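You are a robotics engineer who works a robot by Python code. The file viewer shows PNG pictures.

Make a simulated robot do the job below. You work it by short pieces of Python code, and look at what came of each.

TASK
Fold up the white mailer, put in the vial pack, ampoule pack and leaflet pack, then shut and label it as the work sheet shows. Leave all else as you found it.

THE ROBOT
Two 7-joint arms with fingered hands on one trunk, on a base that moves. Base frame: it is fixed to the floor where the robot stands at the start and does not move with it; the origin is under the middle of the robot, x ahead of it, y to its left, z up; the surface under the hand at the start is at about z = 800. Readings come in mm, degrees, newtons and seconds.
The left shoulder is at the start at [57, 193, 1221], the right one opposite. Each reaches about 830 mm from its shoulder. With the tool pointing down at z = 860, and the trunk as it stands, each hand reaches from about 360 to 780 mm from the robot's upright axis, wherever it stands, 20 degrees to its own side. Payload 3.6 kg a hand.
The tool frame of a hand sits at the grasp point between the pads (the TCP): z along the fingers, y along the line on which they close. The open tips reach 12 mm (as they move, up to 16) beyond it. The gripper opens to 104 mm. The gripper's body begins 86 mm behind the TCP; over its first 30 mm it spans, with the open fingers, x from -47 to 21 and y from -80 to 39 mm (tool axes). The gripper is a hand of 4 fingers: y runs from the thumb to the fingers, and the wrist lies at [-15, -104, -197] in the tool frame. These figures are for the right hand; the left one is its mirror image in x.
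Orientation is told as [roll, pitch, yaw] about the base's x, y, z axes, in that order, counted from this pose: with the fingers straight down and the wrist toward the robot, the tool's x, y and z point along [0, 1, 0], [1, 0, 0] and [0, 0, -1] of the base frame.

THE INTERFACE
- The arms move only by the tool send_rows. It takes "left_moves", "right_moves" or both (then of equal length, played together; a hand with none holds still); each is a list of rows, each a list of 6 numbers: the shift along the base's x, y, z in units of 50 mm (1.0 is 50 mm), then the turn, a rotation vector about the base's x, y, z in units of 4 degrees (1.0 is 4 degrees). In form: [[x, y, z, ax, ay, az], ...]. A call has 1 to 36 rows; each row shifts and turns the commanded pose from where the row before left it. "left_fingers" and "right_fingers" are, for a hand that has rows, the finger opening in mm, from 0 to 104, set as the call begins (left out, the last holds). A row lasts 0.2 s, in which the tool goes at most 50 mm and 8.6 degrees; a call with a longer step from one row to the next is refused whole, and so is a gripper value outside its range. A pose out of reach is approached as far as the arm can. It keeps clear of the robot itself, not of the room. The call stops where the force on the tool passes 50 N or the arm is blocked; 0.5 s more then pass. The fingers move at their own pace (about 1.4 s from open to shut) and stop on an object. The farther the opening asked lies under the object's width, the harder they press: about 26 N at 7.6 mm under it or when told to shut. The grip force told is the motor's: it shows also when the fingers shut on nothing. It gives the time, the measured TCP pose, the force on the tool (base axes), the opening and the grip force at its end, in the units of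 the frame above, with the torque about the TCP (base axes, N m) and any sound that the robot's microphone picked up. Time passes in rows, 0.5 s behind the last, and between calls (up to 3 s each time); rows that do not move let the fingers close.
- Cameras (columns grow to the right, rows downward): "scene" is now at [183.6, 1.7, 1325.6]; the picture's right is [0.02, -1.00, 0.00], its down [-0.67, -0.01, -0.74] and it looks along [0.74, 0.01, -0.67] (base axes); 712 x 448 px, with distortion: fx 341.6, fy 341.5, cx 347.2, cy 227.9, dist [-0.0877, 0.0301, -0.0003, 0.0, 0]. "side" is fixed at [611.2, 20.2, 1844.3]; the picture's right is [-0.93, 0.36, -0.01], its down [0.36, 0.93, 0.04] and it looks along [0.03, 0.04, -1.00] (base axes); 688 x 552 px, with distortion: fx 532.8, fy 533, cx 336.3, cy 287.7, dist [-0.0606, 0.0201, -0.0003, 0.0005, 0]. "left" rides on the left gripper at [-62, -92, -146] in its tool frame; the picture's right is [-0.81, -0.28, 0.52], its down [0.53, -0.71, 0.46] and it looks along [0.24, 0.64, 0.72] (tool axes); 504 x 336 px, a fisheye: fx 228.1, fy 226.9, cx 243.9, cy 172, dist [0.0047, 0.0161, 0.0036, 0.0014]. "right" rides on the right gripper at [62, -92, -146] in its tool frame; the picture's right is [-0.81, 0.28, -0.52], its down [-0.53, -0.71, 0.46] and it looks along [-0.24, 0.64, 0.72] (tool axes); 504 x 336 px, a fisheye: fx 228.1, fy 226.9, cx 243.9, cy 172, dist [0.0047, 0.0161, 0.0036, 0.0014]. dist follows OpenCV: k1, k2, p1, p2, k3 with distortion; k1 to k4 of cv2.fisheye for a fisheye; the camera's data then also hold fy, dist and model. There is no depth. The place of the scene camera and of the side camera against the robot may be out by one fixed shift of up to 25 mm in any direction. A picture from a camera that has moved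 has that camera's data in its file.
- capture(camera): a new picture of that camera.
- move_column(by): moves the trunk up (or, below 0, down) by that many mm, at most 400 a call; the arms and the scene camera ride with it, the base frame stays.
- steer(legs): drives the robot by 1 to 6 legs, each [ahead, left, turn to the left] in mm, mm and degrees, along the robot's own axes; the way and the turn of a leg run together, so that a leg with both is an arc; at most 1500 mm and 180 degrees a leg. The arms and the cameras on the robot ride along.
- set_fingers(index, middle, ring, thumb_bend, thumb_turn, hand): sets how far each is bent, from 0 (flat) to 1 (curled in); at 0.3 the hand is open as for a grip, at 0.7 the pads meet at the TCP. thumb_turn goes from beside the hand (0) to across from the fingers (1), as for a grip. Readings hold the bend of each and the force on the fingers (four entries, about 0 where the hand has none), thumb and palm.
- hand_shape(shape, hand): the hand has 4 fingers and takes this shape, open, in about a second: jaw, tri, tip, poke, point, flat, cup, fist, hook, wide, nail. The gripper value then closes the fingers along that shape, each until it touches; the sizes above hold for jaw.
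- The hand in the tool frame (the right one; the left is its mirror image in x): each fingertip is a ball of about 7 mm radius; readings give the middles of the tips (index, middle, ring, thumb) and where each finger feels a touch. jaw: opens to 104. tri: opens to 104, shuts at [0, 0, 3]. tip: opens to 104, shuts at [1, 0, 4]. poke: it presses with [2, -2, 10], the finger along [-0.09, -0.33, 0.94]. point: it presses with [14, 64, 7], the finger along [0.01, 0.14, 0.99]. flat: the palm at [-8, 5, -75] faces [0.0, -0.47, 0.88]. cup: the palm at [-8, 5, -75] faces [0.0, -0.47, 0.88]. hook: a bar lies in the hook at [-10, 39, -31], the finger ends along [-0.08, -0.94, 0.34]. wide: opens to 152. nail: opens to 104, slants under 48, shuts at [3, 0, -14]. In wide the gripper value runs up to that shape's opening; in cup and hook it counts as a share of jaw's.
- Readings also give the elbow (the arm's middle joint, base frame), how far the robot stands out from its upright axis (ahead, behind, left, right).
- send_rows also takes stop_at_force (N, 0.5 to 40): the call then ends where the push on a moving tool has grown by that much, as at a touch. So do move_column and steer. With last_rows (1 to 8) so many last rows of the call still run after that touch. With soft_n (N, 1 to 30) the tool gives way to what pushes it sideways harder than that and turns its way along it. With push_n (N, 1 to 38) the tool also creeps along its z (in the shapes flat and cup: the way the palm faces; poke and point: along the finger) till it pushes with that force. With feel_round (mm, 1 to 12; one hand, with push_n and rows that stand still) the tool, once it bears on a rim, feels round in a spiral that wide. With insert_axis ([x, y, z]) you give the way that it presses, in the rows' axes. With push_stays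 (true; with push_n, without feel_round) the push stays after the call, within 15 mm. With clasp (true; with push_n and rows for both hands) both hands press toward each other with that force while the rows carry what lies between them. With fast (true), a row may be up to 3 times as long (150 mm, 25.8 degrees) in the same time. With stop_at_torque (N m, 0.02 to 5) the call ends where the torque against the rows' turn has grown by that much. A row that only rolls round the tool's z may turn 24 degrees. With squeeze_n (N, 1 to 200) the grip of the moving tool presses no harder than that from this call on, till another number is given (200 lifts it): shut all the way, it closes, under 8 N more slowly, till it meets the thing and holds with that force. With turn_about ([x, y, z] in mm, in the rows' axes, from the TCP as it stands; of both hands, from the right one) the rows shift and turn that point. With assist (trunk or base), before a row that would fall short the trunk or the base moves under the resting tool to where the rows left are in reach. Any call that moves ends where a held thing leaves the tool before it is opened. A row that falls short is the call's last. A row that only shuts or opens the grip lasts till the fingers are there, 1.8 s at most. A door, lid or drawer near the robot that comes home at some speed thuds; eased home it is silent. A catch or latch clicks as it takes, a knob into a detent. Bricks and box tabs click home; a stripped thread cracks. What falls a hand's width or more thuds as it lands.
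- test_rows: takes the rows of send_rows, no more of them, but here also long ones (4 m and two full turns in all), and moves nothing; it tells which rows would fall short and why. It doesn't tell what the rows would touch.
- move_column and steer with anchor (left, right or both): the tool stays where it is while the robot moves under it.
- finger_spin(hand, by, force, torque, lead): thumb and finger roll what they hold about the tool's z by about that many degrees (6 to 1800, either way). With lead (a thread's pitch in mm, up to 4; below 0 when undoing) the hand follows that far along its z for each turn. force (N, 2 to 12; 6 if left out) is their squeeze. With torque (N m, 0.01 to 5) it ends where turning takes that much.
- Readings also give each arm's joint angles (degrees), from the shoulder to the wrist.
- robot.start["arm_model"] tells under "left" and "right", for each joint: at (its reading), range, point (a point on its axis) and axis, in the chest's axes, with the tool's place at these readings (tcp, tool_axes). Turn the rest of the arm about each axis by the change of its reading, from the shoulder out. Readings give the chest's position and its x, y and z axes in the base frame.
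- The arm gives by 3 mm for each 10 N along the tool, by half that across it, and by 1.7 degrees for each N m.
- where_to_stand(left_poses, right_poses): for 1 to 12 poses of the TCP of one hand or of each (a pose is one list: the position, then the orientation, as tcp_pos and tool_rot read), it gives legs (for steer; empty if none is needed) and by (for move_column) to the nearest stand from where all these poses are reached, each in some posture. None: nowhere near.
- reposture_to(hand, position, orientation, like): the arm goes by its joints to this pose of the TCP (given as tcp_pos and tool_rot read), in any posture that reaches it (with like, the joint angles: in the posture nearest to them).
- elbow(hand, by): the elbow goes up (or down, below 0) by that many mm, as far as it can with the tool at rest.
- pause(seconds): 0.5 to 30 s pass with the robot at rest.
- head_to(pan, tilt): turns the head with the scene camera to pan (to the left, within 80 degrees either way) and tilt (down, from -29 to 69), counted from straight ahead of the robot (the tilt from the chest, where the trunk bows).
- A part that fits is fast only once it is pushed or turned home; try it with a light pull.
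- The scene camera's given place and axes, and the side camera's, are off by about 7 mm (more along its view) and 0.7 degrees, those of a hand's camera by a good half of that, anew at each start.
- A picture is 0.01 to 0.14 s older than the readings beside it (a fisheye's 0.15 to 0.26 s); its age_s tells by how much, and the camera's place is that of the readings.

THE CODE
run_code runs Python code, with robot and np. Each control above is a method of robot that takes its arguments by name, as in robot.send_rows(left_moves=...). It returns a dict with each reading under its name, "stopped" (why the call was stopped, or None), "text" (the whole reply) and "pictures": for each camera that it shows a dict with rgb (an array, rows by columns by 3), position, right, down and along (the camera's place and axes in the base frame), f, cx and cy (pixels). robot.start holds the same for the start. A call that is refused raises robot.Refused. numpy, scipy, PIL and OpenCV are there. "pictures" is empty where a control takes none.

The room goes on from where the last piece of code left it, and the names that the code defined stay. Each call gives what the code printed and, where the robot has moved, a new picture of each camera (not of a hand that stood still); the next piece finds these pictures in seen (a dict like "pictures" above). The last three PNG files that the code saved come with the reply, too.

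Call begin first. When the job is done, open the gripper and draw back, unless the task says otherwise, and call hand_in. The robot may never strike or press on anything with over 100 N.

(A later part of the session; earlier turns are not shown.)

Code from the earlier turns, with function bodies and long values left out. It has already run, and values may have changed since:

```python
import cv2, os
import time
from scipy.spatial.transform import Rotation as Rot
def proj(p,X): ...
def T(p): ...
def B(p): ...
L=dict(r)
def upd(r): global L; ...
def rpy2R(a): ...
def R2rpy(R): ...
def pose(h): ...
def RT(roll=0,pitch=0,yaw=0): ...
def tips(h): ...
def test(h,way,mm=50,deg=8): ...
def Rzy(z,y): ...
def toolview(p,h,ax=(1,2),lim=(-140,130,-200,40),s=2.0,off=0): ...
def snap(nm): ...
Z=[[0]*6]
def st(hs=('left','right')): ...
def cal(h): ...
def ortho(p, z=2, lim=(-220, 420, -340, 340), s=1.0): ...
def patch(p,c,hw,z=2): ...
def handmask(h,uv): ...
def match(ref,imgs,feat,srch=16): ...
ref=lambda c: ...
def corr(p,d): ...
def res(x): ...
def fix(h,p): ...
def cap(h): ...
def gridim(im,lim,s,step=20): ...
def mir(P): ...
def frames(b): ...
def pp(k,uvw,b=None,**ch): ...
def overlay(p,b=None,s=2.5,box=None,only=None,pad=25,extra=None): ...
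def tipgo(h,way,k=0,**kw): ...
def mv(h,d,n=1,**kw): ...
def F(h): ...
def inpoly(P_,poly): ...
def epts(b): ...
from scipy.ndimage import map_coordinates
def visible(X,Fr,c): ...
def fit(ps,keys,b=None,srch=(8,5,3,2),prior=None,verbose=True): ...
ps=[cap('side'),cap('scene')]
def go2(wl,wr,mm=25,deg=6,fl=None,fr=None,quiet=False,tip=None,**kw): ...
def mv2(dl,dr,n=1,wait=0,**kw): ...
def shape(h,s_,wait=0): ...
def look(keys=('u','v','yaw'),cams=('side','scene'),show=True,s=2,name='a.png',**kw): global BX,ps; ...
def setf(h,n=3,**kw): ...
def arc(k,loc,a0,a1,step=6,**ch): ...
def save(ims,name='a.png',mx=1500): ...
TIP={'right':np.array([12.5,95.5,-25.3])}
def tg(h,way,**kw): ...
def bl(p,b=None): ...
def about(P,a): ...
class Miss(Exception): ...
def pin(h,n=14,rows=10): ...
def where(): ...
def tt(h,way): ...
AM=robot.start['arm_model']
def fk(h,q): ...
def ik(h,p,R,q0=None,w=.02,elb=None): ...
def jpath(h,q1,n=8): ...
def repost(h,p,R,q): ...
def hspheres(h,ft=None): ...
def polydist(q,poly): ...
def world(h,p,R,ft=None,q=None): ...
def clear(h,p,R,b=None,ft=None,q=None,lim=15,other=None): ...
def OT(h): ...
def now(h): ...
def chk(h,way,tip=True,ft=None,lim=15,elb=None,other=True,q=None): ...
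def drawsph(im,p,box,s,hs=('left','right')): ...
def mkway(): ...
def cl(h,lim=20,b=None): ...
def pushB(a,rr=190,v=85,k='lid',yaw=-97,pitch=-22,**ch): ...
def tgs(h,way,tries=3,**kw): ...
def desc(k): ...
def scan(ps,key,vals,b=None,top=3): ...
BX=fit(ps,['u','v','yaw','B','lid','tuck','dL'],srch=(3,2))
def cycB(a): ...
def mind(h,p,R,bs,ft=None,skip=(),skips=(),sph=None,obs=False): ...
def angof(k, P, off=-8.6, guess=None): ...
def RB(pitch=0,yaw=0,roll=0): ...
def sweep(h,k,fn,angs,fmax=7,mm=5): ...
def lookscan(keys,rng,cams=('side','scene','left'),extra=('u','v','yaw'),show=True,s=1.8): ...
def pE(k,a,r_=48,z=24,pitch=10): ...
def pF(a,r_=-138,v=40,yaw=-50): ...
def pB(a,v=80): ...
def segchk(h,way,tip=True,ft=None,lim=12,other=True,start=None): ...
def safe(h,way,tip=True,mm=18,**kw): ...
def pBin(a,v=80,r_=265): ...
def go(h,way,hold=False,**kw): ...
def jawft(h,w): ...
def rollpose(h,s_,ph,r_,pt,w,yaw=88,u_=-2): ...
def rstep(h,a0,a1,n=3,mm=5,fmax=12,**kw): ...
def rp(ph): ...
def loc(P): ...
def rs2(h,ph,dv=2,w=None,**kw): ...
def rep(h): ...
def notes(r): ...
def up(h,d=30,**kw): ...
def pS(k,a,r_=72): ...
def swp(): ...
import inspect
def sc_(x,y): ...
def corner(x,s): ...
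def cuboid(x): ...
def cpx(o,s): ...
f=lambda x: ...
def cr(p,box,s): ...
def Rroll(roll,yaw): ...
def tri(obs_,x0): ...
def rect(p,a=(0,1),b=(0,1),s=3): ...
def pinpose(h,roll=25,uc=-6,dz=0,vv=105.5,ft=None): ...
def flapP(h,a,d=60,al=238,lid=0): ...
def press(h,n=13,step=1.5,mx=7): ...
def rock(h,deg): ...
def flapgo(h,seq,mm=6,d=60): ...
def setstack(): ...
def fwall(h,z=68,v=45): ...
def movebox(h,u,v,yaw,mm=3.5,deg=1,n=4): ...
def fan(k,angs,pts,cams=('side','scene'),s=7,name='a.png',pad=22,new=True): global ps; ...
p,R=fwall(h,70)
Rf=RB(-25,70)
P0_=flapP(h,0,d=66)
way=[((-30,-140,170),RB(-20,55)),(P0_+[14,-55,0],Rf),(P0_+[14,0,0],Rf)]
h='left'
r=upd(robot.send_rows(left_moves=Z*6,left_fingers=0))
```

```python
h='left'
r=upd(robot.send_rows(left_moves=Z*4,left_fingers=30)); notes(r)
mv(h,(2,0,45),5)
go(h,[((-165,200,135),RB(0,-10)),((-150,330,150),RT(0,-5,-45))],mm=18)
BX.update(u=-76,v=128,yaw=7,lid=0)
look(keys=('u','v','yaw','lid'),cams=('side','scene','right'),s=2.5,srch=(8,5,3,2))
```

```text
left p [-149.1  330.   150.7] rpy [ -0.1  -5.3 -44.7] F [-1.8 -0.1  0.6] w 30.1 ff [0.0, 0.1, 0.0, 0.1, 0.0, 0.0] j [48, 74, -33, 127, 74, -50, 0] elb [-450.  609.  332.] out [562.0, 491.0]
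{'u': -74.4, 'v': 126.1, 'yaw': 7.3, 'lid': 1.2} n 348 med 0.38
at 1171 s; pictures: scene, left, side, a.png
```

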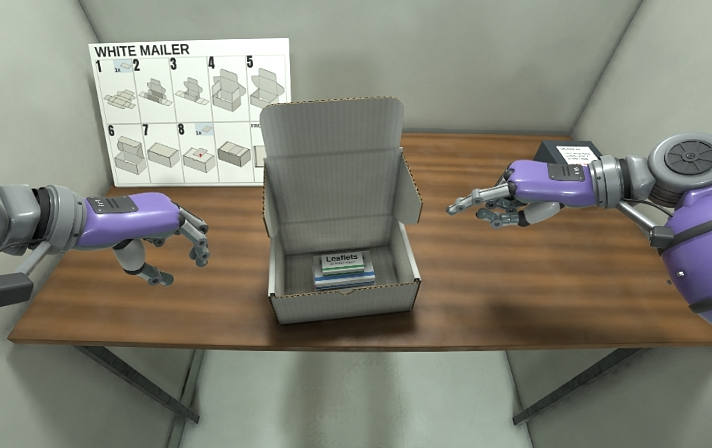

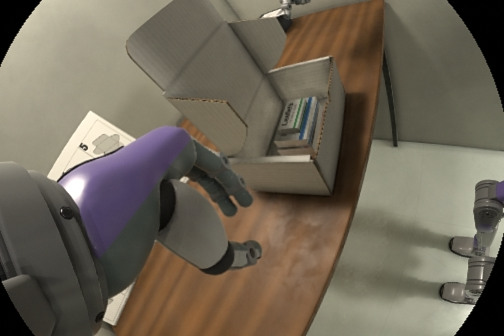

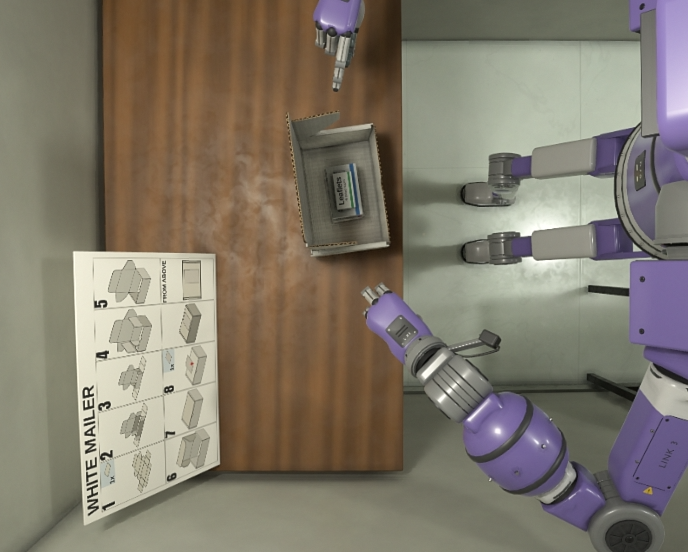

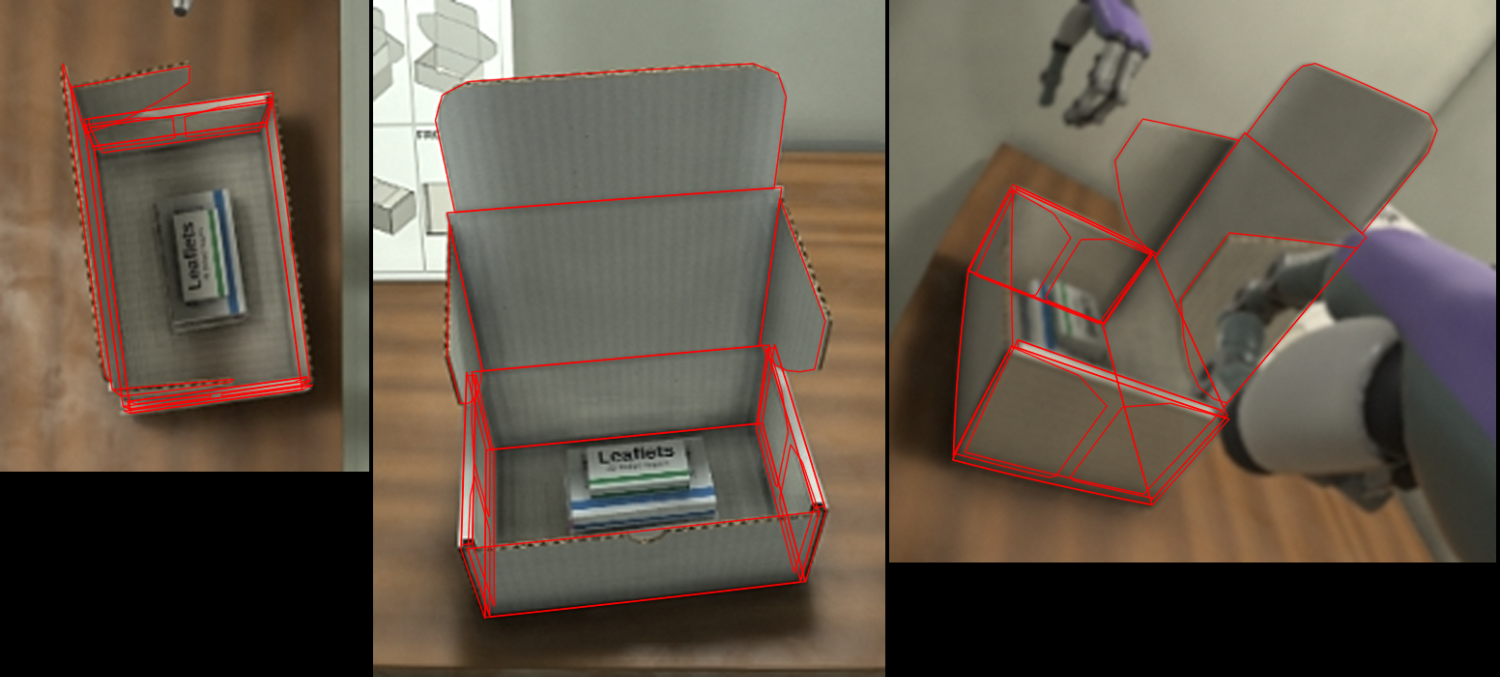

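```python
h='left'
shape(h,'point',wait=.5); TIP[h]=np.array(L['left_fingertips'][0]); print(TIP[h]); print(AM['left']['range'])
q0=np.array([66,36,-20,65,98,-79,-71.])
for nm,tp in (('side',(58,117.3,62)),('back',(79,45,55)),('back',(79,70,55))):
  for pitch in (-15,-30,-45):
    for yaw in ((-60,-75) if nm=='side' else (-85,-92,-100)):
        R=RB(pitch,yaw); p=bl(tp)-R@TIP[h]; q,e=ik(h,p,R,q0)
        print(nm,tp,pitch,yaw,q.round(),round(e,1),clear(h,p,R,q=q,lim=14))
```

```text
[-14.4  62.2  -0.2]
[[-66.0, 170.0], [-23.0, 147.0], [-147.0, 147.0], [2.0, 144.0], [-164.0, 164.0], [-115.0, 115.0], [-172.0, 172.0]]
side (58, 117.3, 62) -15 -60 [ 40.  37. -16.  96.  73. -59. -43.] 0.0 sL:idxT=0 eBL:idxT=4 iL:idxT=7 rL:idx3=8 B:idxT=9
side (58, 117.3, 62) -15 -75 [ 52.  38. -23.  81.  88. -68. -63.] 0.0 sL:idxT=0 eBL:idxT=4 iL:idxT=7 rL:idx3=8 B:idxT=9
side (58, 117.3, 62) -30 -60 [ 33.  33.  -9.  89.  91. -52. -66.] 0.0 sL:idxT=0 eBL:idxT=4 iL:idxT=7 B:idxT=9 rL:idx3=12
side (58, 117.3, 62) -30 -75 [ 46.  32. -15.  71. 101. -68. -81.] 0.0 sL:idxT=0 eBL:idxT=4 iL:idxT=7 B:idxT=9 rL:idx3=13
side (58, 117.3, 62) -45 -60 [ 31.  23.   0.  77. 106. -58. -90.] 0.0 sL:idxT=0 eBL:idxT=4 iL:idxT=7 B:idxT=9
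side (58, 117.3, 62) -45 -75 [ 47.  25.  -7.  55. 111. -76. -99.] 0.0 sL:idxT=0 eBL:idxT=4 iL:idxT=7 B:idxT=9
back (79, 45, 55) -15 -85 [ 65.  25. -31.  62.  87. -73. -73.] 0.0 B:thT=-7 sL:th2=-6 eBL:th2=-5 dL:palm=-2 lid:palm=-2 iL:th3=-1 rL:th2=2
back (79, 45, 55) -15 -92 [ 71.  22. -32.  50.  89. -79. -83.] 0.0 B:thT=-3 sL:th2=2 lid:idx2=2 eBL:th2=2 dL:palm=4 iL:th3=5 rL:th2=8
back (79, 45, 55) -15 -100 [ 81.  15. -33.  30.  88. -86. -97.] 0.0 B:idxT=0 lid:idx2=4 eBL:th3=10 sL:th2=10 dL:palm=12 iL:th3=12
back (79, 45, 55) -30 -85 [ 63.  21. -23.  49.  98. -74. -91.] 0.0 B:thT=-8 eBL:th3=-5 sL:th2=-5 iL:th3=-1 lid:idx2=-0 dL:idx1=0 rL:palm=9
back (79, 45, 55) -30 -92 [  73.   17.  -24.   29.   98.  -83. -103.] 0.0 B:thT=-3 eBL:th3=2 sL:th2=2 lid:idx2=3 iL:th3=5 dL:idx1=6
back (79, 45, 55) -30 -100 [  83.   12.  -27.   11.   96.  -87. -114.] 13.5 B:idxT=0 lid:idx2=6 eBL:th3=9 sL:th3=10 iL:th3=12 dL:idx1=14
back (79, 45, 55) -45 -85 [  73.   13.  -14.   13.  105.  -85. -118.] 0.9 B:thT=-8 sL:th2=-5 eBL:th3=-5 lid:idx1=-1 iL:th3=-0 dL:idx1=1 rL:idx1=3
back (79, 45, 55) -45 -92 [  75.   13.  -18.   11.  105.  -87. -118.] 16.6 B:thT=-3 eBL:th3=2 sL:th2=2 lid:idx1=5 iL:th3=6 dL:idx1=6 rL:idx1=10
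back (79, 45, 55) -45 -100 [  77.   13.  -23.   11.  105.  -88. -119.] 34.5 B:idxT=0 eBL:th3=9 lid:idx2=9 sL:th3=11 iL:th3=13 dL:idx1=13
back (79, 70, 55) -15 -85 [ 65.  28. -30.  61.  89. -74. -75.] 0.0 eBL:thT=-7 B:thT=-7 sL:thT=-6 iL:thT=-2 lid:idx2=0 dL:idx1=2 rL:th3=7
back (79, 70, 55) -15 -92 [ 71.  24. -31.  49.  90. -81. -85.] 0.0 eBL:thT=-3 B:thT=-3 sL:thT=-3 lid:idx2=2 iL:thT=2 dL:idx1=4 rL:th3=9
back (79, 70, 55) -15 -100 [  81.   17.  -33.   29.   89.  -87. -100.] 0.1 B:idxT=0 eBL:thT=2 sL:thT=2 lid:idx2=4 iL:thT=7 dL:idx1=8 rL:thT=13
back (79, 70, 55) -30 -85 [ 63.  23. -21.  48.  99. -77. -93.] 0.0 sL:thT=-8 eBL:thT=-5 B:thT=-5 lid:idx2=-0 dL:idx2=0 iL:thT=0 rL:idx2=4
back (79, 70, 55) -30 -92 [  74.   18.  -23.   26.   98.  -86. -105.] 0.1 sL:thT=-3 eBL:thT=-1 B:thT=-1 lid:idx2=3 dL:idx2=3 iL:thT=4 rL:idx2=8
back (79, 70, 55) -30 -100 [  83.   15.  -27.   11.   96.  -89. -115.] 14.7 B:idxT=0 sL:thT=3 eBL:thT=4 lid:idx2=6 dL:idx2=7 iL:thT=9 rL:idx2=11
back (79, 70, 55) -45 -85 [  73.   15.  -14.   12.  106.  -87. -118.] 2.7 sL:thT=-7 eBL:thT=-4 B:thT=-4 iL:thT=1 lid:idx2=4 rL:idx1=5 dL:idx2=6
back (79, 70, 55) -45 -92 [  75.   15.  -18.   11.  106.  -89. -119.] 18.3 sL:thT=-3 eBL:thT=-1 B:thT=-1 iL:thT=5 lid:idx2=7 rL:idx2=9 dL:idx2=9
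back (79, 70, 55) -45 -100 [  77.   15.  -23.   11.  106.  -90. -119.] 36.0 B:idxT=0 sL:thT=3 eBL:thT=4 iL:thT=10 lid:idx2=10 dL:idx2=12 rL:idx2=13
at 1174 s; pictures: scene, left, side
```

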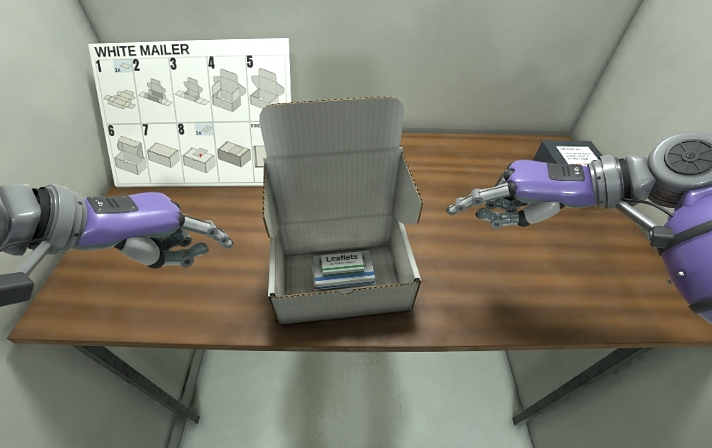

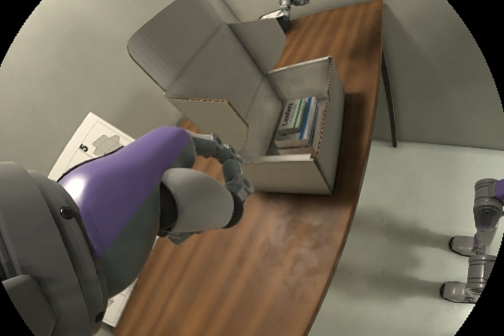

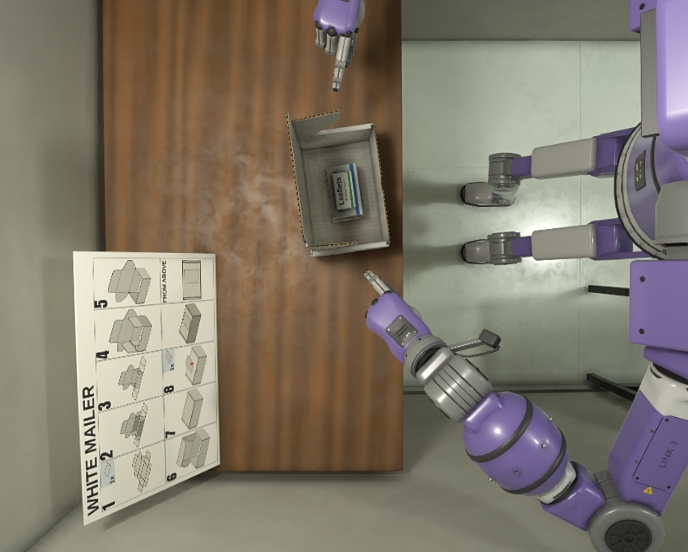

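```python
h='left'; Rb=RB(-25,-62)
safe(h,[(bl((30,175,110)),Rb),(bl((58,135,62)),Rb)],mm=16)
tgs(h,[(bl((58,118,62)),Rb)],mm=4); print(loc(tips(h)[0]))
h='right'; Rf=RB(-25,66)
safe(h,[(flapP(h,72,d=64),Rf)],mm=8)
flapgo(h,[(82,1),(94,2),(106,2),(117,2),(123,2),(128,1)],d=64)
BX.update(dR=127,lid=1)
look(keys=('u','v','yaw','lid'),cams=('side','scene','left'),show=False,srch=(6,4,3,2))
fan('dR',range(115,141,5),[(258.5,-176.5),(218,-176.5)],name='b.png')
flapgo(h,[(117,1),(105,1),(92,1),(74,1)],d=64)
BX['dR']=88
look(keys=('u','v','yaw','lid'),cams=('side','scene','left'),show=False,srch=(6,4,3,2))
fan('dR',range(75,101,5),[(258.5,-176.5),(218,-176.5)])
fan('dL',range(75,101,5),[(258.5,176.5),(218,176.5)],name='c.png')
```

```text
left p [-54.4 321.4  36.9] rpy [  0.  -24.9 -54.9] F [ 0.1  0.3 -0.2] w 96.0 ff [0.1, 0.0, 0.1, 0.0, 0.0, 0.0] j [43, 51, -33, 89, 107, -40, -66] elb [-420.  548.  226.] out [499.0, 491.0]
left p [-53.2 305.3  37.1] rpy [  0.  -24.9 -54.9] F [ 0.4  0.4 -0.6] w 96.0 ff [0.5, 0.1, 0.0, 0.0, 0.0, 0.0] j [44, 50, -35, 90, 104, -38, -62] elb [-414.  540.  222.] out [496.0, 491.0]
[ 57.3 118.5  61.5]
 seg 0 dR:idxT=11@1.0
right p [-47.5 -56.6 142.9] rpy [  0.  -25.   73.3] F [ 0.1  0.4 -0.2] w 96.0 ff [0.0, 0.0, 0.1, 0.0, 0.0, 0.1] j [53, 40, -16, 87, 98, -75, -62] elb [-366. -264.  218.] out [496.0, 466.0]
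(128, 1) tip [ 13.6 -65.8 166.8] F [ 0.4 -0.8  0.2] 1.3 pin [-1.2  0.8  0.6] [0.7, 0.0, 0.0, 0.0, 0.1, 0.0]
{'u': -73.8, 'v': 126.6, 'yaw': 7.2, 'lid': -0.3} n 322 med 0.35
(74, 1) tip [  13.7 -126.   168.5] F [-0.5  0.1 -0.3] 0.0 pin [ 0.9  0.5 -0.3] [0.8, 0.0, 0.1, 0.0, 0.0, 0.0]
{'u': -73.1, 'v': 125.7, 'yaw': 7.1, 'lid': -0.1} n 330 med 0.32
at 1185 s; pictures: scene, right, left, side, b.png, a.png, c.png
```

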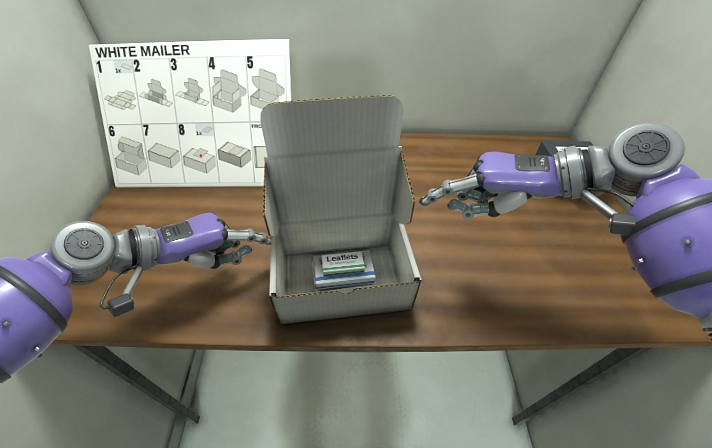

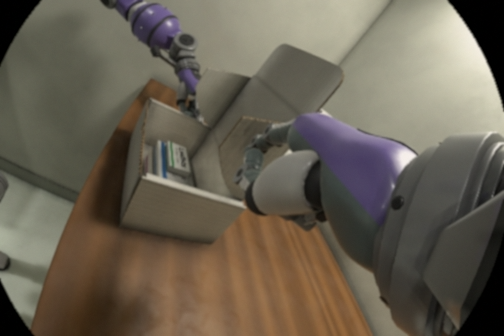

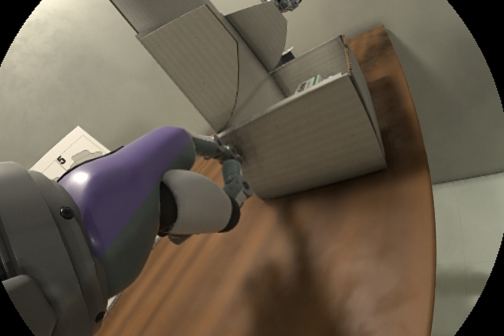

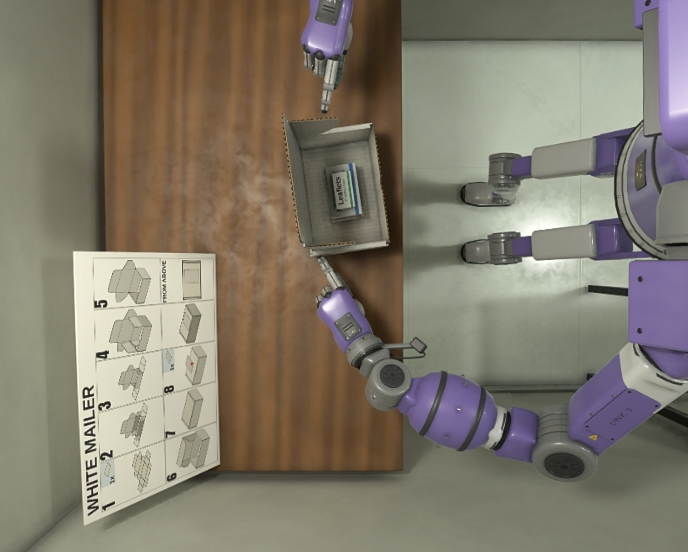

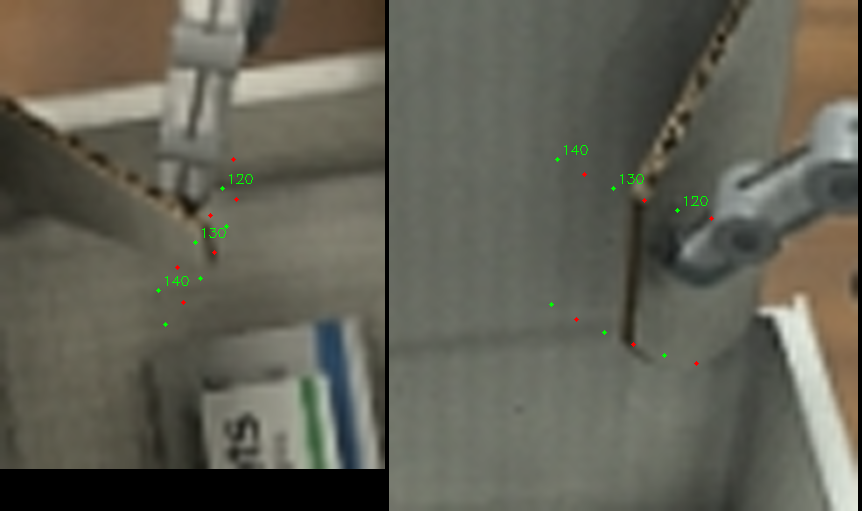

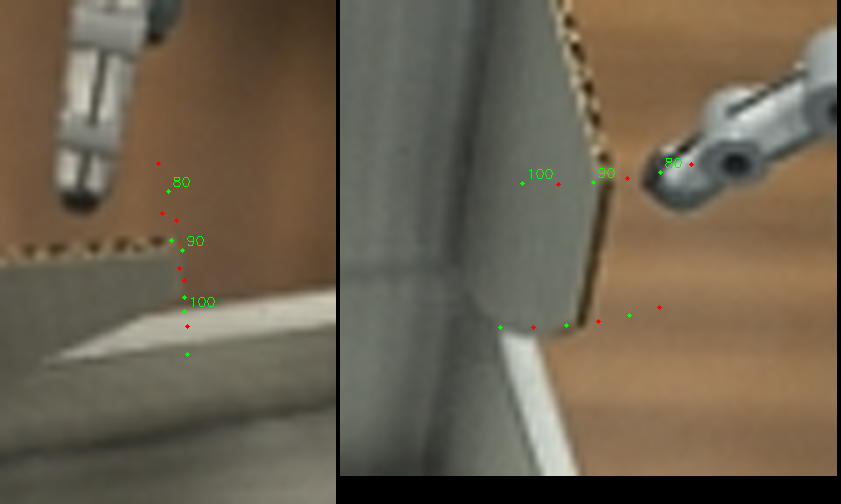

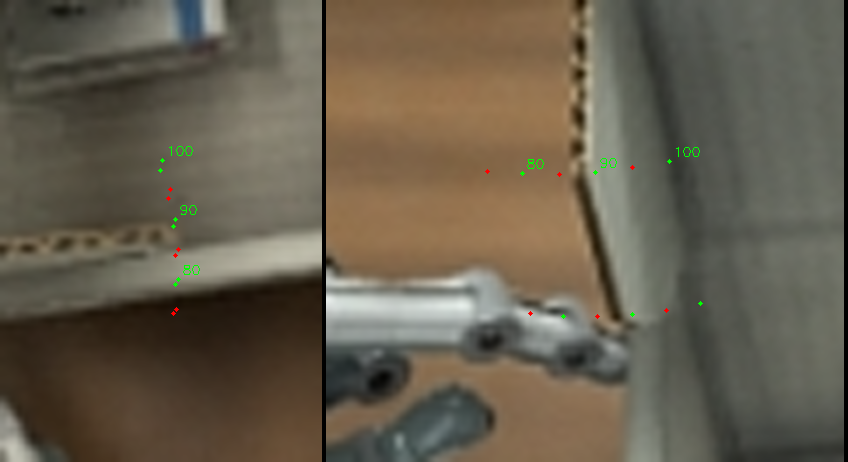

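```python
BX.update(dL=88,dR=88)
mv('left',(-10,55,15),4); mv('right',(-20,-50,15),4)
shape('left','jaw'); shape('right','jaw')
upd(robot.send_rows(left_moves=Z*6,left_fingers=104,right_moves=Z*6,right_fingers=30)); upd(robot.pause(seconds=.5))
ftL=np.array(L['left_fingertips']); print(ftL,L['right_fingertips'])
def brace(vf=74,z=70,tilt=35,gap=0,ft=None):
    ft=ftL if ft is None else ft
    a=np.array([78.5+gap,vf,z]); d=np.linalg.norm(ft[0]-ft[3]); dv=118.5+gap-vf; b=a+[-np.sqrt(d*d-dv*dv),dv,0]
    y=(a-b)/d; n=np.array([y[1],-y[0],0]); zt=n*np.cos(np.radians(tilt))+np.array([0,0,-1])*np.sin(np.radians(tilt))
    R=np.c_[np.cross(y,zt),y,zt]; dd=R@(ft[0]-ft[3]); R=Rot.align_vectors([y],[dd/d])[0].as_matrix()@R
    Q=Rot.from_euler('z',BX['yaw'],degrees=True).as_matrix(); R=Q@R
    return bl(a)-R@ft[0],R
for vf in (85,74,62):
  for tilt in (20,35):
    p,R=brace(vf,70,tilt); q,e=ik('left',p,R); print(vf,tilt,p.round(),np.round(R2rpy(R)),q.round(),round(e,1),clear('left',p,R,q=q,lim=14),loc(p+ftL@R.T).round().tolist())
def tuckP(lid,tuck,pitch,v=25,r=58): return pp('tuck',(293.5+r,v,0),lid=lid,tuck=tuck),RB(pitch,0),{'lid':lid,'tuck':tuck}
pB_,RB_=brace(74,70,30); oth=world('left',pB_,RB_,ftL,ik('left',pB_,RB_)[0])
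q=np.array(L['right_joint angles'],float)
for l,t,pi in ((0,0,-15),(3,20,-33),(3,45,-52),(3,70,-68),(0,102,-85)):
    p,R,b=tuckP(l,t,pi); q,e=ik('right',p,R,q); print(l,t,p.round(),q.round(),round(e,1),fk('right',q)[2][3].round(),clear('right',p,R,{**BX,**b},jawft('right',3),q,25,oth))
```

```text
[[ -6.4  58.5   2.5]
 [ 11.3  57.7   3.5]
 [ 26.8  60.    0.5]
 [  0.1 -60.3   2.9]] [[6.2, 21.4, 4.6], [-11.0, 20.2, 4.5], [-27.0, 23.0, -0.2], [-0.5, -22.2, 3.2]]
85 20 [-63. 233.  70.] [-70.   3.  -8.] [ 48.  46. -44.  83. 130. -36.  -9.] 0.0 B:midT=-1 sL:idx2=-0 eBL:idx2=1 iL:idx3=4 eFL:thT=5 rL:idx2=6 lid:idx3=7 dL:idx3=10 [[78.0, 85.0, 70.0], [78.0, 90.0, 53.0], [82.0, 98.0, 39.0], [-36.0, 118.0, 70.0]]
85 35 [-63. 233.  71.] [-55.   3.  -8.] [ 49.  48. -43.  93.  97. -34.  16.] 0.0 B:idx2=-1 eBL:idx2=-1 sL:idx2=-1 rL:idx2=3 lid:idx3=3 iL:idx2=3 dL:idx2=4 eFL:thT=5 [[78.0, 85.0, 70.0], [79.0, 94.0, 55.0], [84.0, 105.0, 44.0], [-36.0, 119.0, 70.0]]
74 20 [-60. 227.  70.] [-70.   3. -14.] [ 51.  42. -43.  76. 128. -45. -10.] 0.0 B:idxT=-1 sL:thT=1 eBL:idx2=3 lid:idx2=5 eFL:thT=5 iL:idx2=6 dL:idx2=7 rL:idx2=8 [[78.0, 74.0, 70.0], [79.0, 79.0, 53.0], [83.0, 86.0, 39.0], [-32.0, 118.0, 70.0]]
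74 35 [-60. 228.  71.] [-55.   3. -13.] [ 54.  47. -46.  88. 105. -39.   7.] 0.0 B:idxT=-1 lid:idx2=1 sL:thT=1 eBL:idx2=2 dL:idx2=2 eFL:thT=5 rL:idx2=5 iL:idx2=5 [[78.0, 74.0, 70.0], [80.0, 83.0, 55.0], [86.0, 93.0, 44.0], [-32.0, 118.0, 70.0]]
62 20 [-56. 222.  70.] [-70.   3. -20.] [ 56.  38. -43.  68. 126. -55. -13.] 0.0 B:idxT=-1 sL:thT=1 eFL:thT=5 lid:idx2=7 iL:thT=8 eBL:idx2=8 dL:idx2=9 rL:idx2=12 [[78.0, 62.0, 70.0], [79.0, 67.0, 53.0], [85.0, 74.0, 39.0], [-26.0, 118.0, 70.0]]
62 35 [-56. 222.  71.] [-55.   3. -20.] [ 58.  43. -47.  81. 109. -46.  -1.] 0.0 B:idxT=-1 sL:thT=1 lid:idx2=3 eFL:thT=5 dL:idx2=6 iL:thT=8 eBL:idx2=10 rL:th3=11 [[78.0, 62.0, 70.0], [81.0, 71.0, 55.0], [88.0, 80.0, 44.0], [-26.0, 118.0, 70.0]]
0 0 [ -4. 160. 283.] [  74.   -2.  -36.  105.    1. -102.   32.] 0.0 [-259.  -40.  234.] tuck:thT=-1
3 20 [-34. 156. 279.] [ 63.   5. -45. 122. -13. -91.  38.] 0.0 [-299.  -78.  186.] tuck:thT=-1
3 45 [-54. 153. 265.] [ 52.  14. -55. 127. -37. -73.  52.] 0.0 [-351. -123.  153.] tuck:thT=-0
3 70 [-67. 152. 243.] [ 47.  20. -64. 120. -65. -63.  75.] 0.0 [-379. -154.  145.] tuck:midT=-0
0 102 [-61. 152. 214.] [ 51.  21. -74. 102. -93. -69. 104.] 0.0 [-366. -158.  153.] tuck:midT=-1
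at 1194 s; pictures: scene, right, left, side
```

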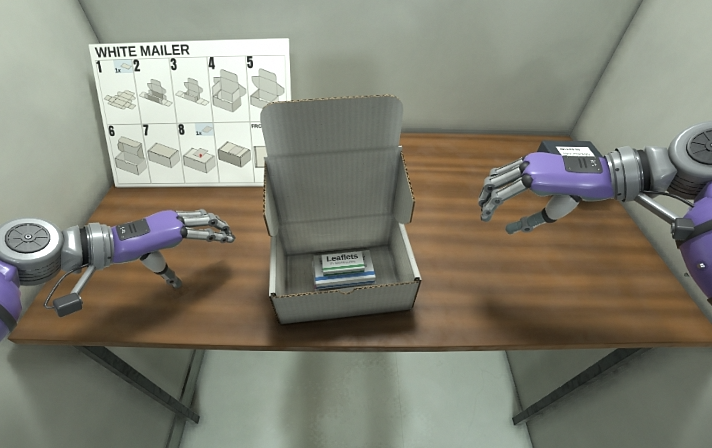

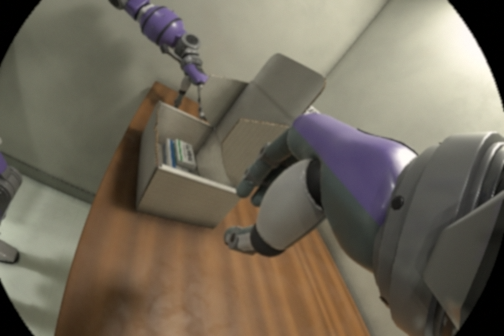

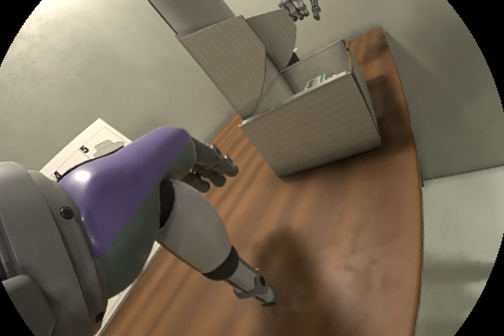

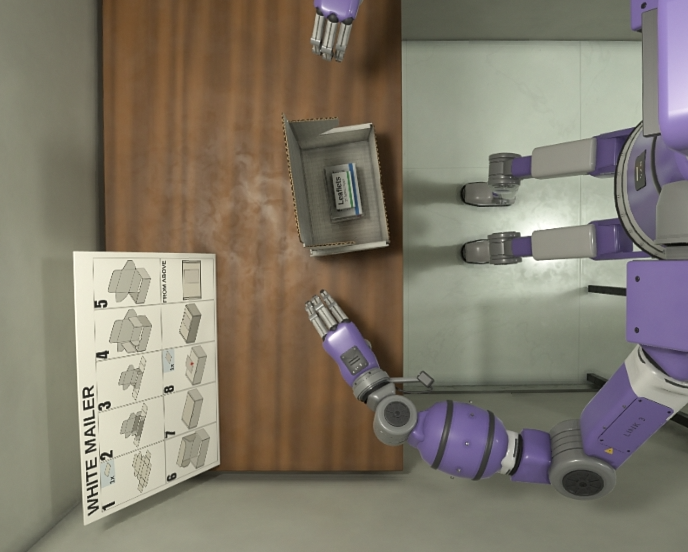

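```python
h='left'
p,R=brace(62,70,20,gap=0.5)
Qb=Rot.from_euler('z',BX['yaw'],degrees=True).as_matrix()
way=[(p+Qb@[20,95,15],R),(p+Qb@[14,14,0],R)]
chk(h,way,tip=False)
safe(h,way,tip=False,mm=14)
go(h,[(p+Qb@[4,4,0],R)],mm=4,quiet=True); print(loc(tips(h)))
h='right'
p,R,_=tuckP(0,0,-18,v=20)
way=[((-120,-20,250),RB(-18,25)),(p+[-70,-25,52],RB(-18,3)),(p+[0,0,52],R)]
chk(h,way,tip=False)
test(h,way)
```

```text
[-48. 319.  85.]   
[-44. 238.  70.]   B:idxT=14
left p [-42.5 237.   69.8] rpy [-69.6   3.1 -20.6] F [ 0.1  0.  -0.3] w 96.9 ff [0.0, 0.0, 0.0, 0.0, 0.1, 0.0] j [58, 36, -42, 62, 126, -59, -15] elb [-346.  487.  211.] out [438.0, 502.0]
[[ 82.8  68.   71.2]
 [ 83.7  73.3  54.3]
 [ 88.9  79.7  40.6]
 [-21.6 125.   71. ]]
[-120  -20  250]   
[-74. 130. 335.]   
[ -4. 155. 335.]   
every row is in reach
right fingertips at the last pose, as now bent (base frame): [[652.0, -107.0, 1139.0], [647.0, -123.0, 1139.0], [644.0, -139.0, 1143.0], [610.0, -103.0, 1127.0]]
at 1202 s; pictures: scene, left, side
```

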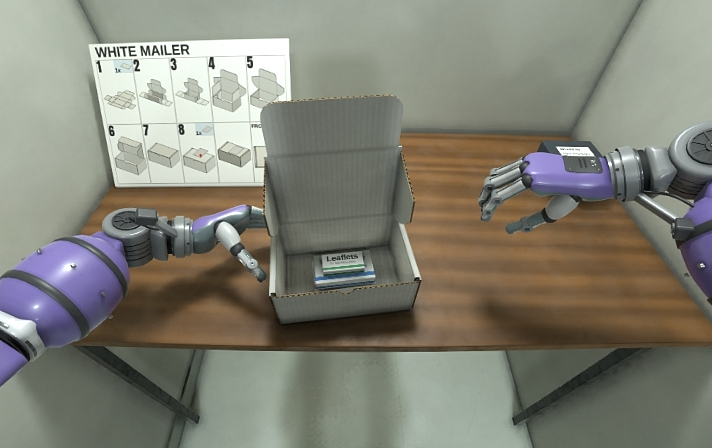

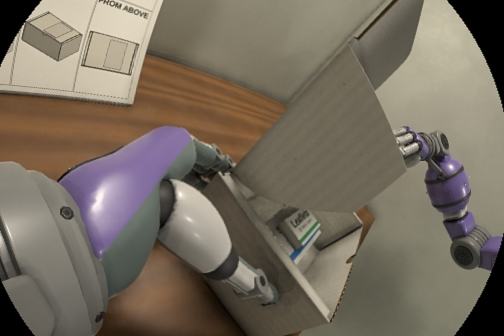

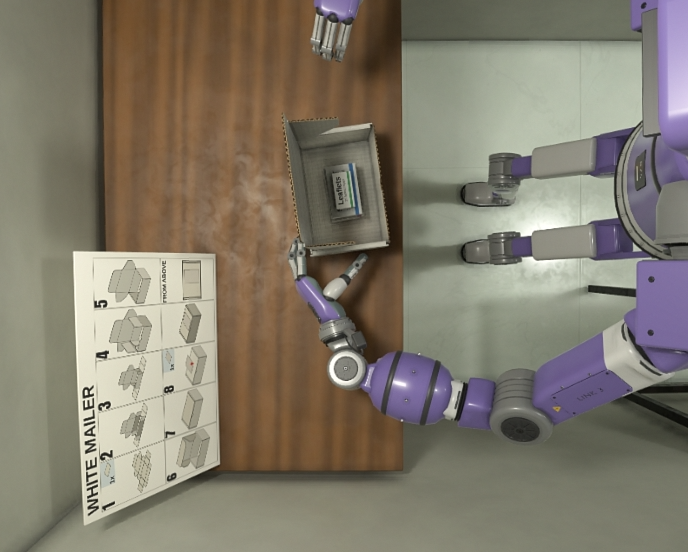

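```python
mv('left',Qb@[-3.5,-5,0],2); upd(robot.pause(seconds=.5)); print(loc(tips('left')),L['left_finger forces'])
safe(h,way,tip=False,mm=16,f=38)
p,R,_=tuckP(0,0,-18,v=20)
print(loc(tips(h))); 
safe(h,[(p+[-2,0,25],R),(p+[-1,0,0],R)],tip=False,mm=6); print(loc(tips(h)))
look(keys=('u','v','yaw','lid'),cams=('side','left','right'),s=2,srch=(5,3,2))
```

```text
[[ 79.5  61.6  70.9]
 [ 80.4  66.9  54. ]
 [ 85.6  73.3  40.3]
 [-25.  118.6  70.7]] [0.0, 0.1, 0.0, 0.0, 0.0, 0.0]
right p [ -2.8 151.7 336. ] rpy [  0.3 -17.8   7.2] F [ 0.4 -0.8  0.3] w 38.6 ff [0.0, 0.0, 0.1, 0.0, 0.1, 0.1] j [93, 12, -52, 106, 24, -100, 53] elb [-216. -113.  326.] out [441.0, 302.0]
[[ 97.5  23.6 337.7]
 [ 98.9   5.4 338.4]
 [ 98.2  -9.6 342.1]
 [ 48.   17.2 322.4]]
right p [ -4.2 155.4 284.4] rpy [ -0.1 -17.8   7.3] F [ 0.5 -0.7  0.8] w 38.6 ff [0.1, 0.0, 0.0, 0.1, 0.0, 0.1] j [87, 14, -56, 108, 19, -96, 55] elb [-223. -119.  295.] out [441.0, 309.0]
[[ 96.5  27.4 286.1]
 [ 97.9   9.2 286.8]
 [ 97.3  -5.8 290.6]
 [ 47.1  20.9 270.8]]
{'u': -73.5, 'v': 125.3, 'yaw': 6.8, 'lid': 0.2} n 183 med 0.43
at 1216 s; pictures: scene, right, left, side, a.png
```

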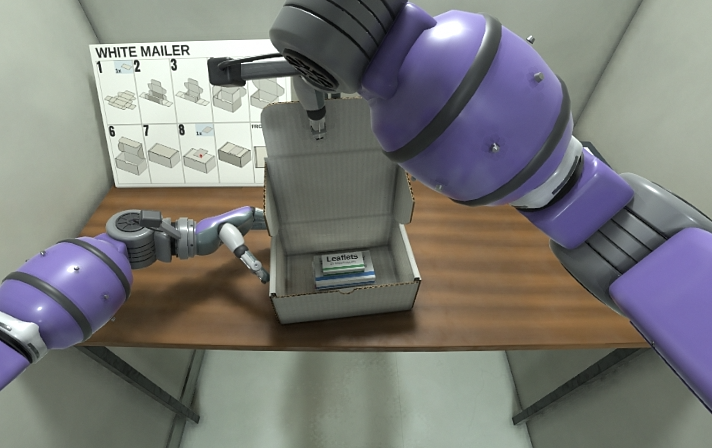

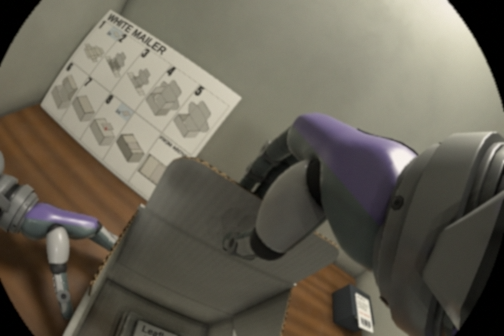

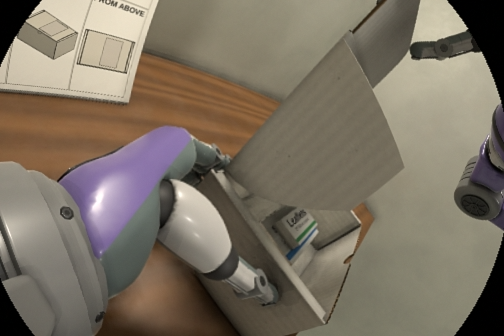

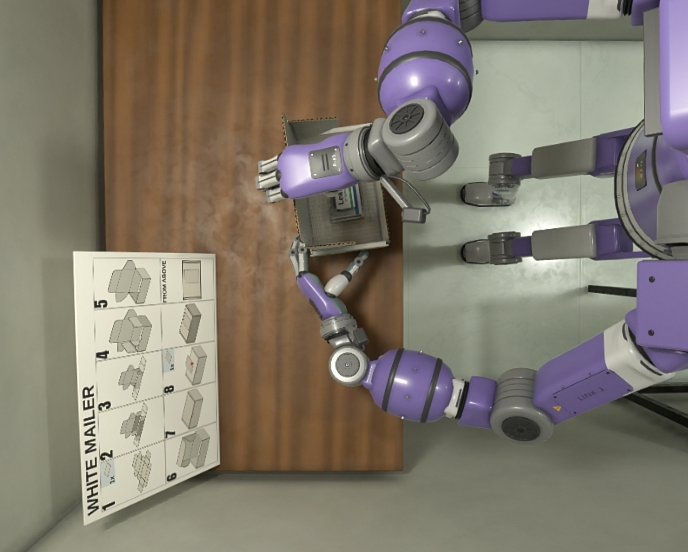

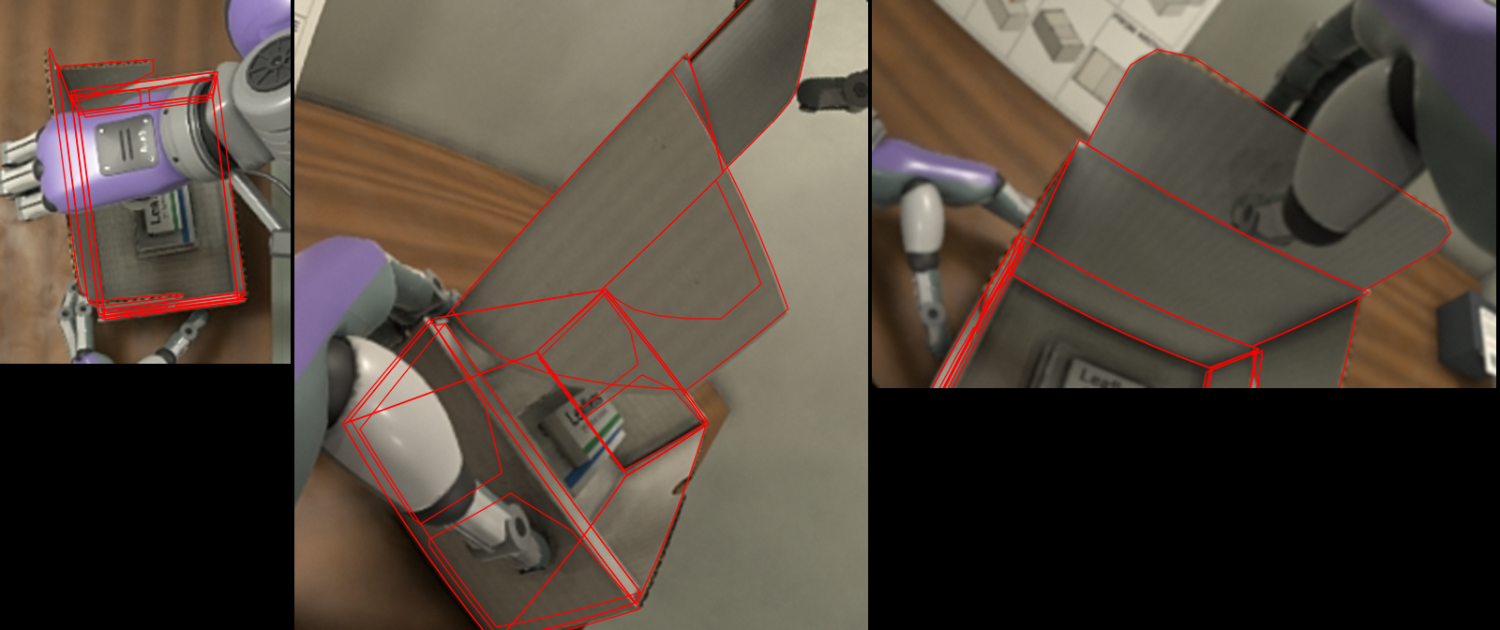

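```python
r=upd(robot.send_rows(right_moves=Z*6,right_fingers=0)); notes(r); st(h); print(loc(tips(h)),L['right_fingertips'])
tp=tips(h); Rt,tt_=frames(BX)['tuck']; c=(pose(h)[0]-tt_)@Rt; print(c); rG,vG=c[0]-293.5,c[1]
def tuckgo(seq,mm=4):
    go(h,[tuckP(*s_,v=vG,r=rG)[:2] for s_ in seq],mm=mm,deg=2.5,quiet=True,hold=True)
    print(seq[-1],loc(pose(h)[0]).round(1),'F',(Qb.T@F(h)).round(1),L['right_torque'],L['right_finger forces'],'brace',(Qb.T@F('left')).round(1),L['left_finger forces'])
    if np.linalg.norm(F(h))>13: raise Miss('force')
tuckgo([(2,10,-24),(4,20,-32)])
tuckgo([(4,32,-42),(4,45,-52)])
BX.update(lid=4,tuck=45)
look(keys=('u','v','yaw','lid','tuck'),cams=('side','left','right'),s=2,srch=(8,5,3,2))
```

```text
right p [ -4.1 155.2 283.9] rpy [ -0.2 -17.7   7.5] F [-0.1 -0.9  0. ] w 0.1 ff [13.8, 5.0, 4.0, 0.0, 23.3, 0.1] j [87, 14, -56, 108, 19, -96, 55] elb [-230. -122.  297.] out [441.0, 310.0]
[[ 76.6  27.9 279.1]
 [ 77.   10.4 280.2]
 [ 75.8  -6.  283.4]
 [ 65.6  22.5 277.6]] [[6.4, 3.1, 3.9], [-11.1, 3.6, 3.0], [-27.5, 3.3, -0.4], [1.1, -7.9, 2.0]]
[351.9  21.4  -0.9]
(4, 20, -32) [ 35.9  22.1 278. ] F [-0.8 -0.5  2.8] [-0.02, 0.07, 0.05] [15.2, 5.3, 4.6, 0.1, 24.6, 0.0] brace [ 2.2  0.3 -0.7] [1.8, 0.0, 0.0, 0.1, 0.3, 0.1]
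(4, 45, -52) [ 19.9  21.1 267.3] F [-2.6  0.3 10. ] [-0.14, 0.04, 0.03] [16.7, 6.3, 5.0, 0.0, 23.8, 0.0] brace [ 2.6 -0.8  0.1] [2.4, 0.1, 0.0, 0.0, 0.3, 0.1]
{'u': -72.9, 'v': 128.2, 'yaw': 5.9, 'lid': 3.8, 'tuck': 45.1} n 257 med 0.26
at 1225 s; pictures: scene, right, side, a.png
```

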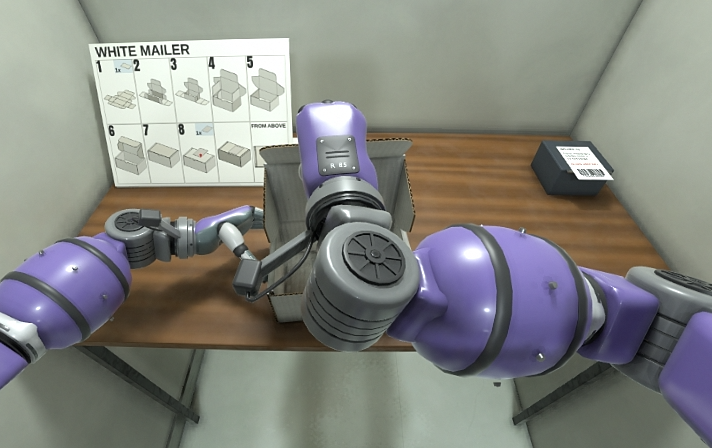

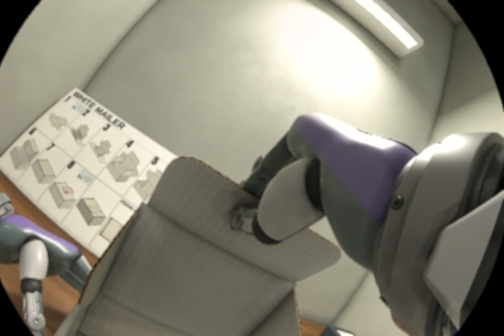

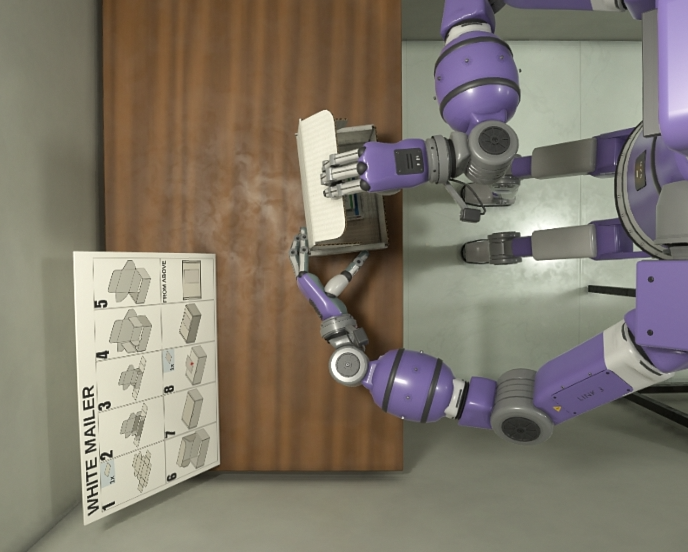

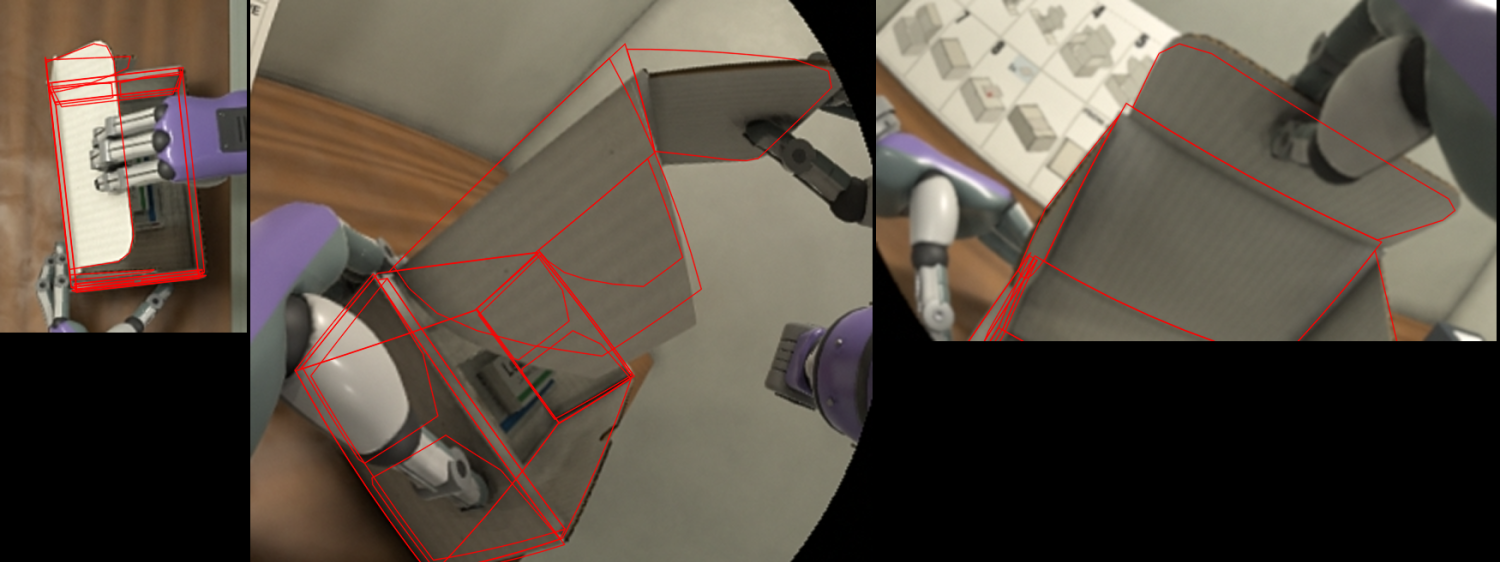

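```python
src=inspect.getsource(fit).replace("def fit(","def fit2(").replace("(np.maximum(I[:,8:],I[:,:-8])>115)","(np.maximum(I[:,8:],I[:,:-8])>(115 if p['rgb'].shape[0]>400 else 50))").replace("ok&=(m>10)","ok&=(m>(10 if p['rgb'].shape[0]>400 else 7))")
exec(src)
def look2(keys,grid,cams=('side','left','right'),s=2,name='a.png',new=True,show=True,only=None):
    global BX,ps
    if new: ps=[cap(c) for c in cams]
    G=[cv2.GaussianBlur(p['rgb'].astype(np.float32)[...,2],(0,0),.7) for p in ps]
    def score(b):
        X,D,Fr=epts(b); t=0
        for p,g in zip(ps,G):
            uv=proj(p,B(X)); n=proj(p,B(X+D))-uv; ln=np.linalg.norm(n,axis=1); n=np.c_[-n[:,1],n[:,0]]/(ln[:,None]+1e-9)
            ok=visible(X,Fr,T(p['position']))&(uv[:,0]>3)&(uv[:,1]>3)&(uv[:,0]<g.shape[1]-3)&(uv[:,1]<g.shape[0]-3)
            I=[map_coordinates(g,(uv+n*s_).T[::-1],order=1,mode='nearest') for s_ in (-2,0,2)]
            t+=(np.sqrt(np.minimum(np.abs(I[0]-I[1])+np.abs(I[1]-I[2]),50))-2)[ok].sum()
        return t
    import itertools
    ks=list(grid); sc=sorted(((score({**BX,**dict(zip(ks,v))}),v) for v in itertools.product(*grid.values())),reverse=True)
    print('grid',[(int(a),tuple(map(float,v))) for a,v in sc[:3]]); BX.update(zip(ks,map(float,sc[0][1])))
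    BX=fit2(ps,list(keys),srch=(3,2))
    if show: save([overlay(p,s=s,only=only) for p in ps],name)
t0=time.time()
look2(('u','v','yaw','lid','tuck'),{'lid':np.arange(2,15,1.5),'tuck':np.arange(20,50,3)})
print(time.time()-t0)
Rt,tt_=frames(BX)['tuck']; print((pose(h)[0]-tt_)@Rt,(tips(h)-tt_)@Rt)
```

```text
grid [(3556, (8.0, 32.0)), (3511, (8.0, 35.0)), (3391, (6.5, 38.0))]
{'u': -73.0, 'v': 127.3, 'yaw': 6.4, 'lid': 7.9, 'tuck': 33.1} n 655 med 0.33
5.1121439933776855
[350.   19.3  -3. ] [[347.7  24.8  -8.2]
 [347.8   8.2  -7.2]
 [350.8  -7.3  -8.1]
 [346.4  20.3   4.3]]
at 1225 s; pictures: a.png
```

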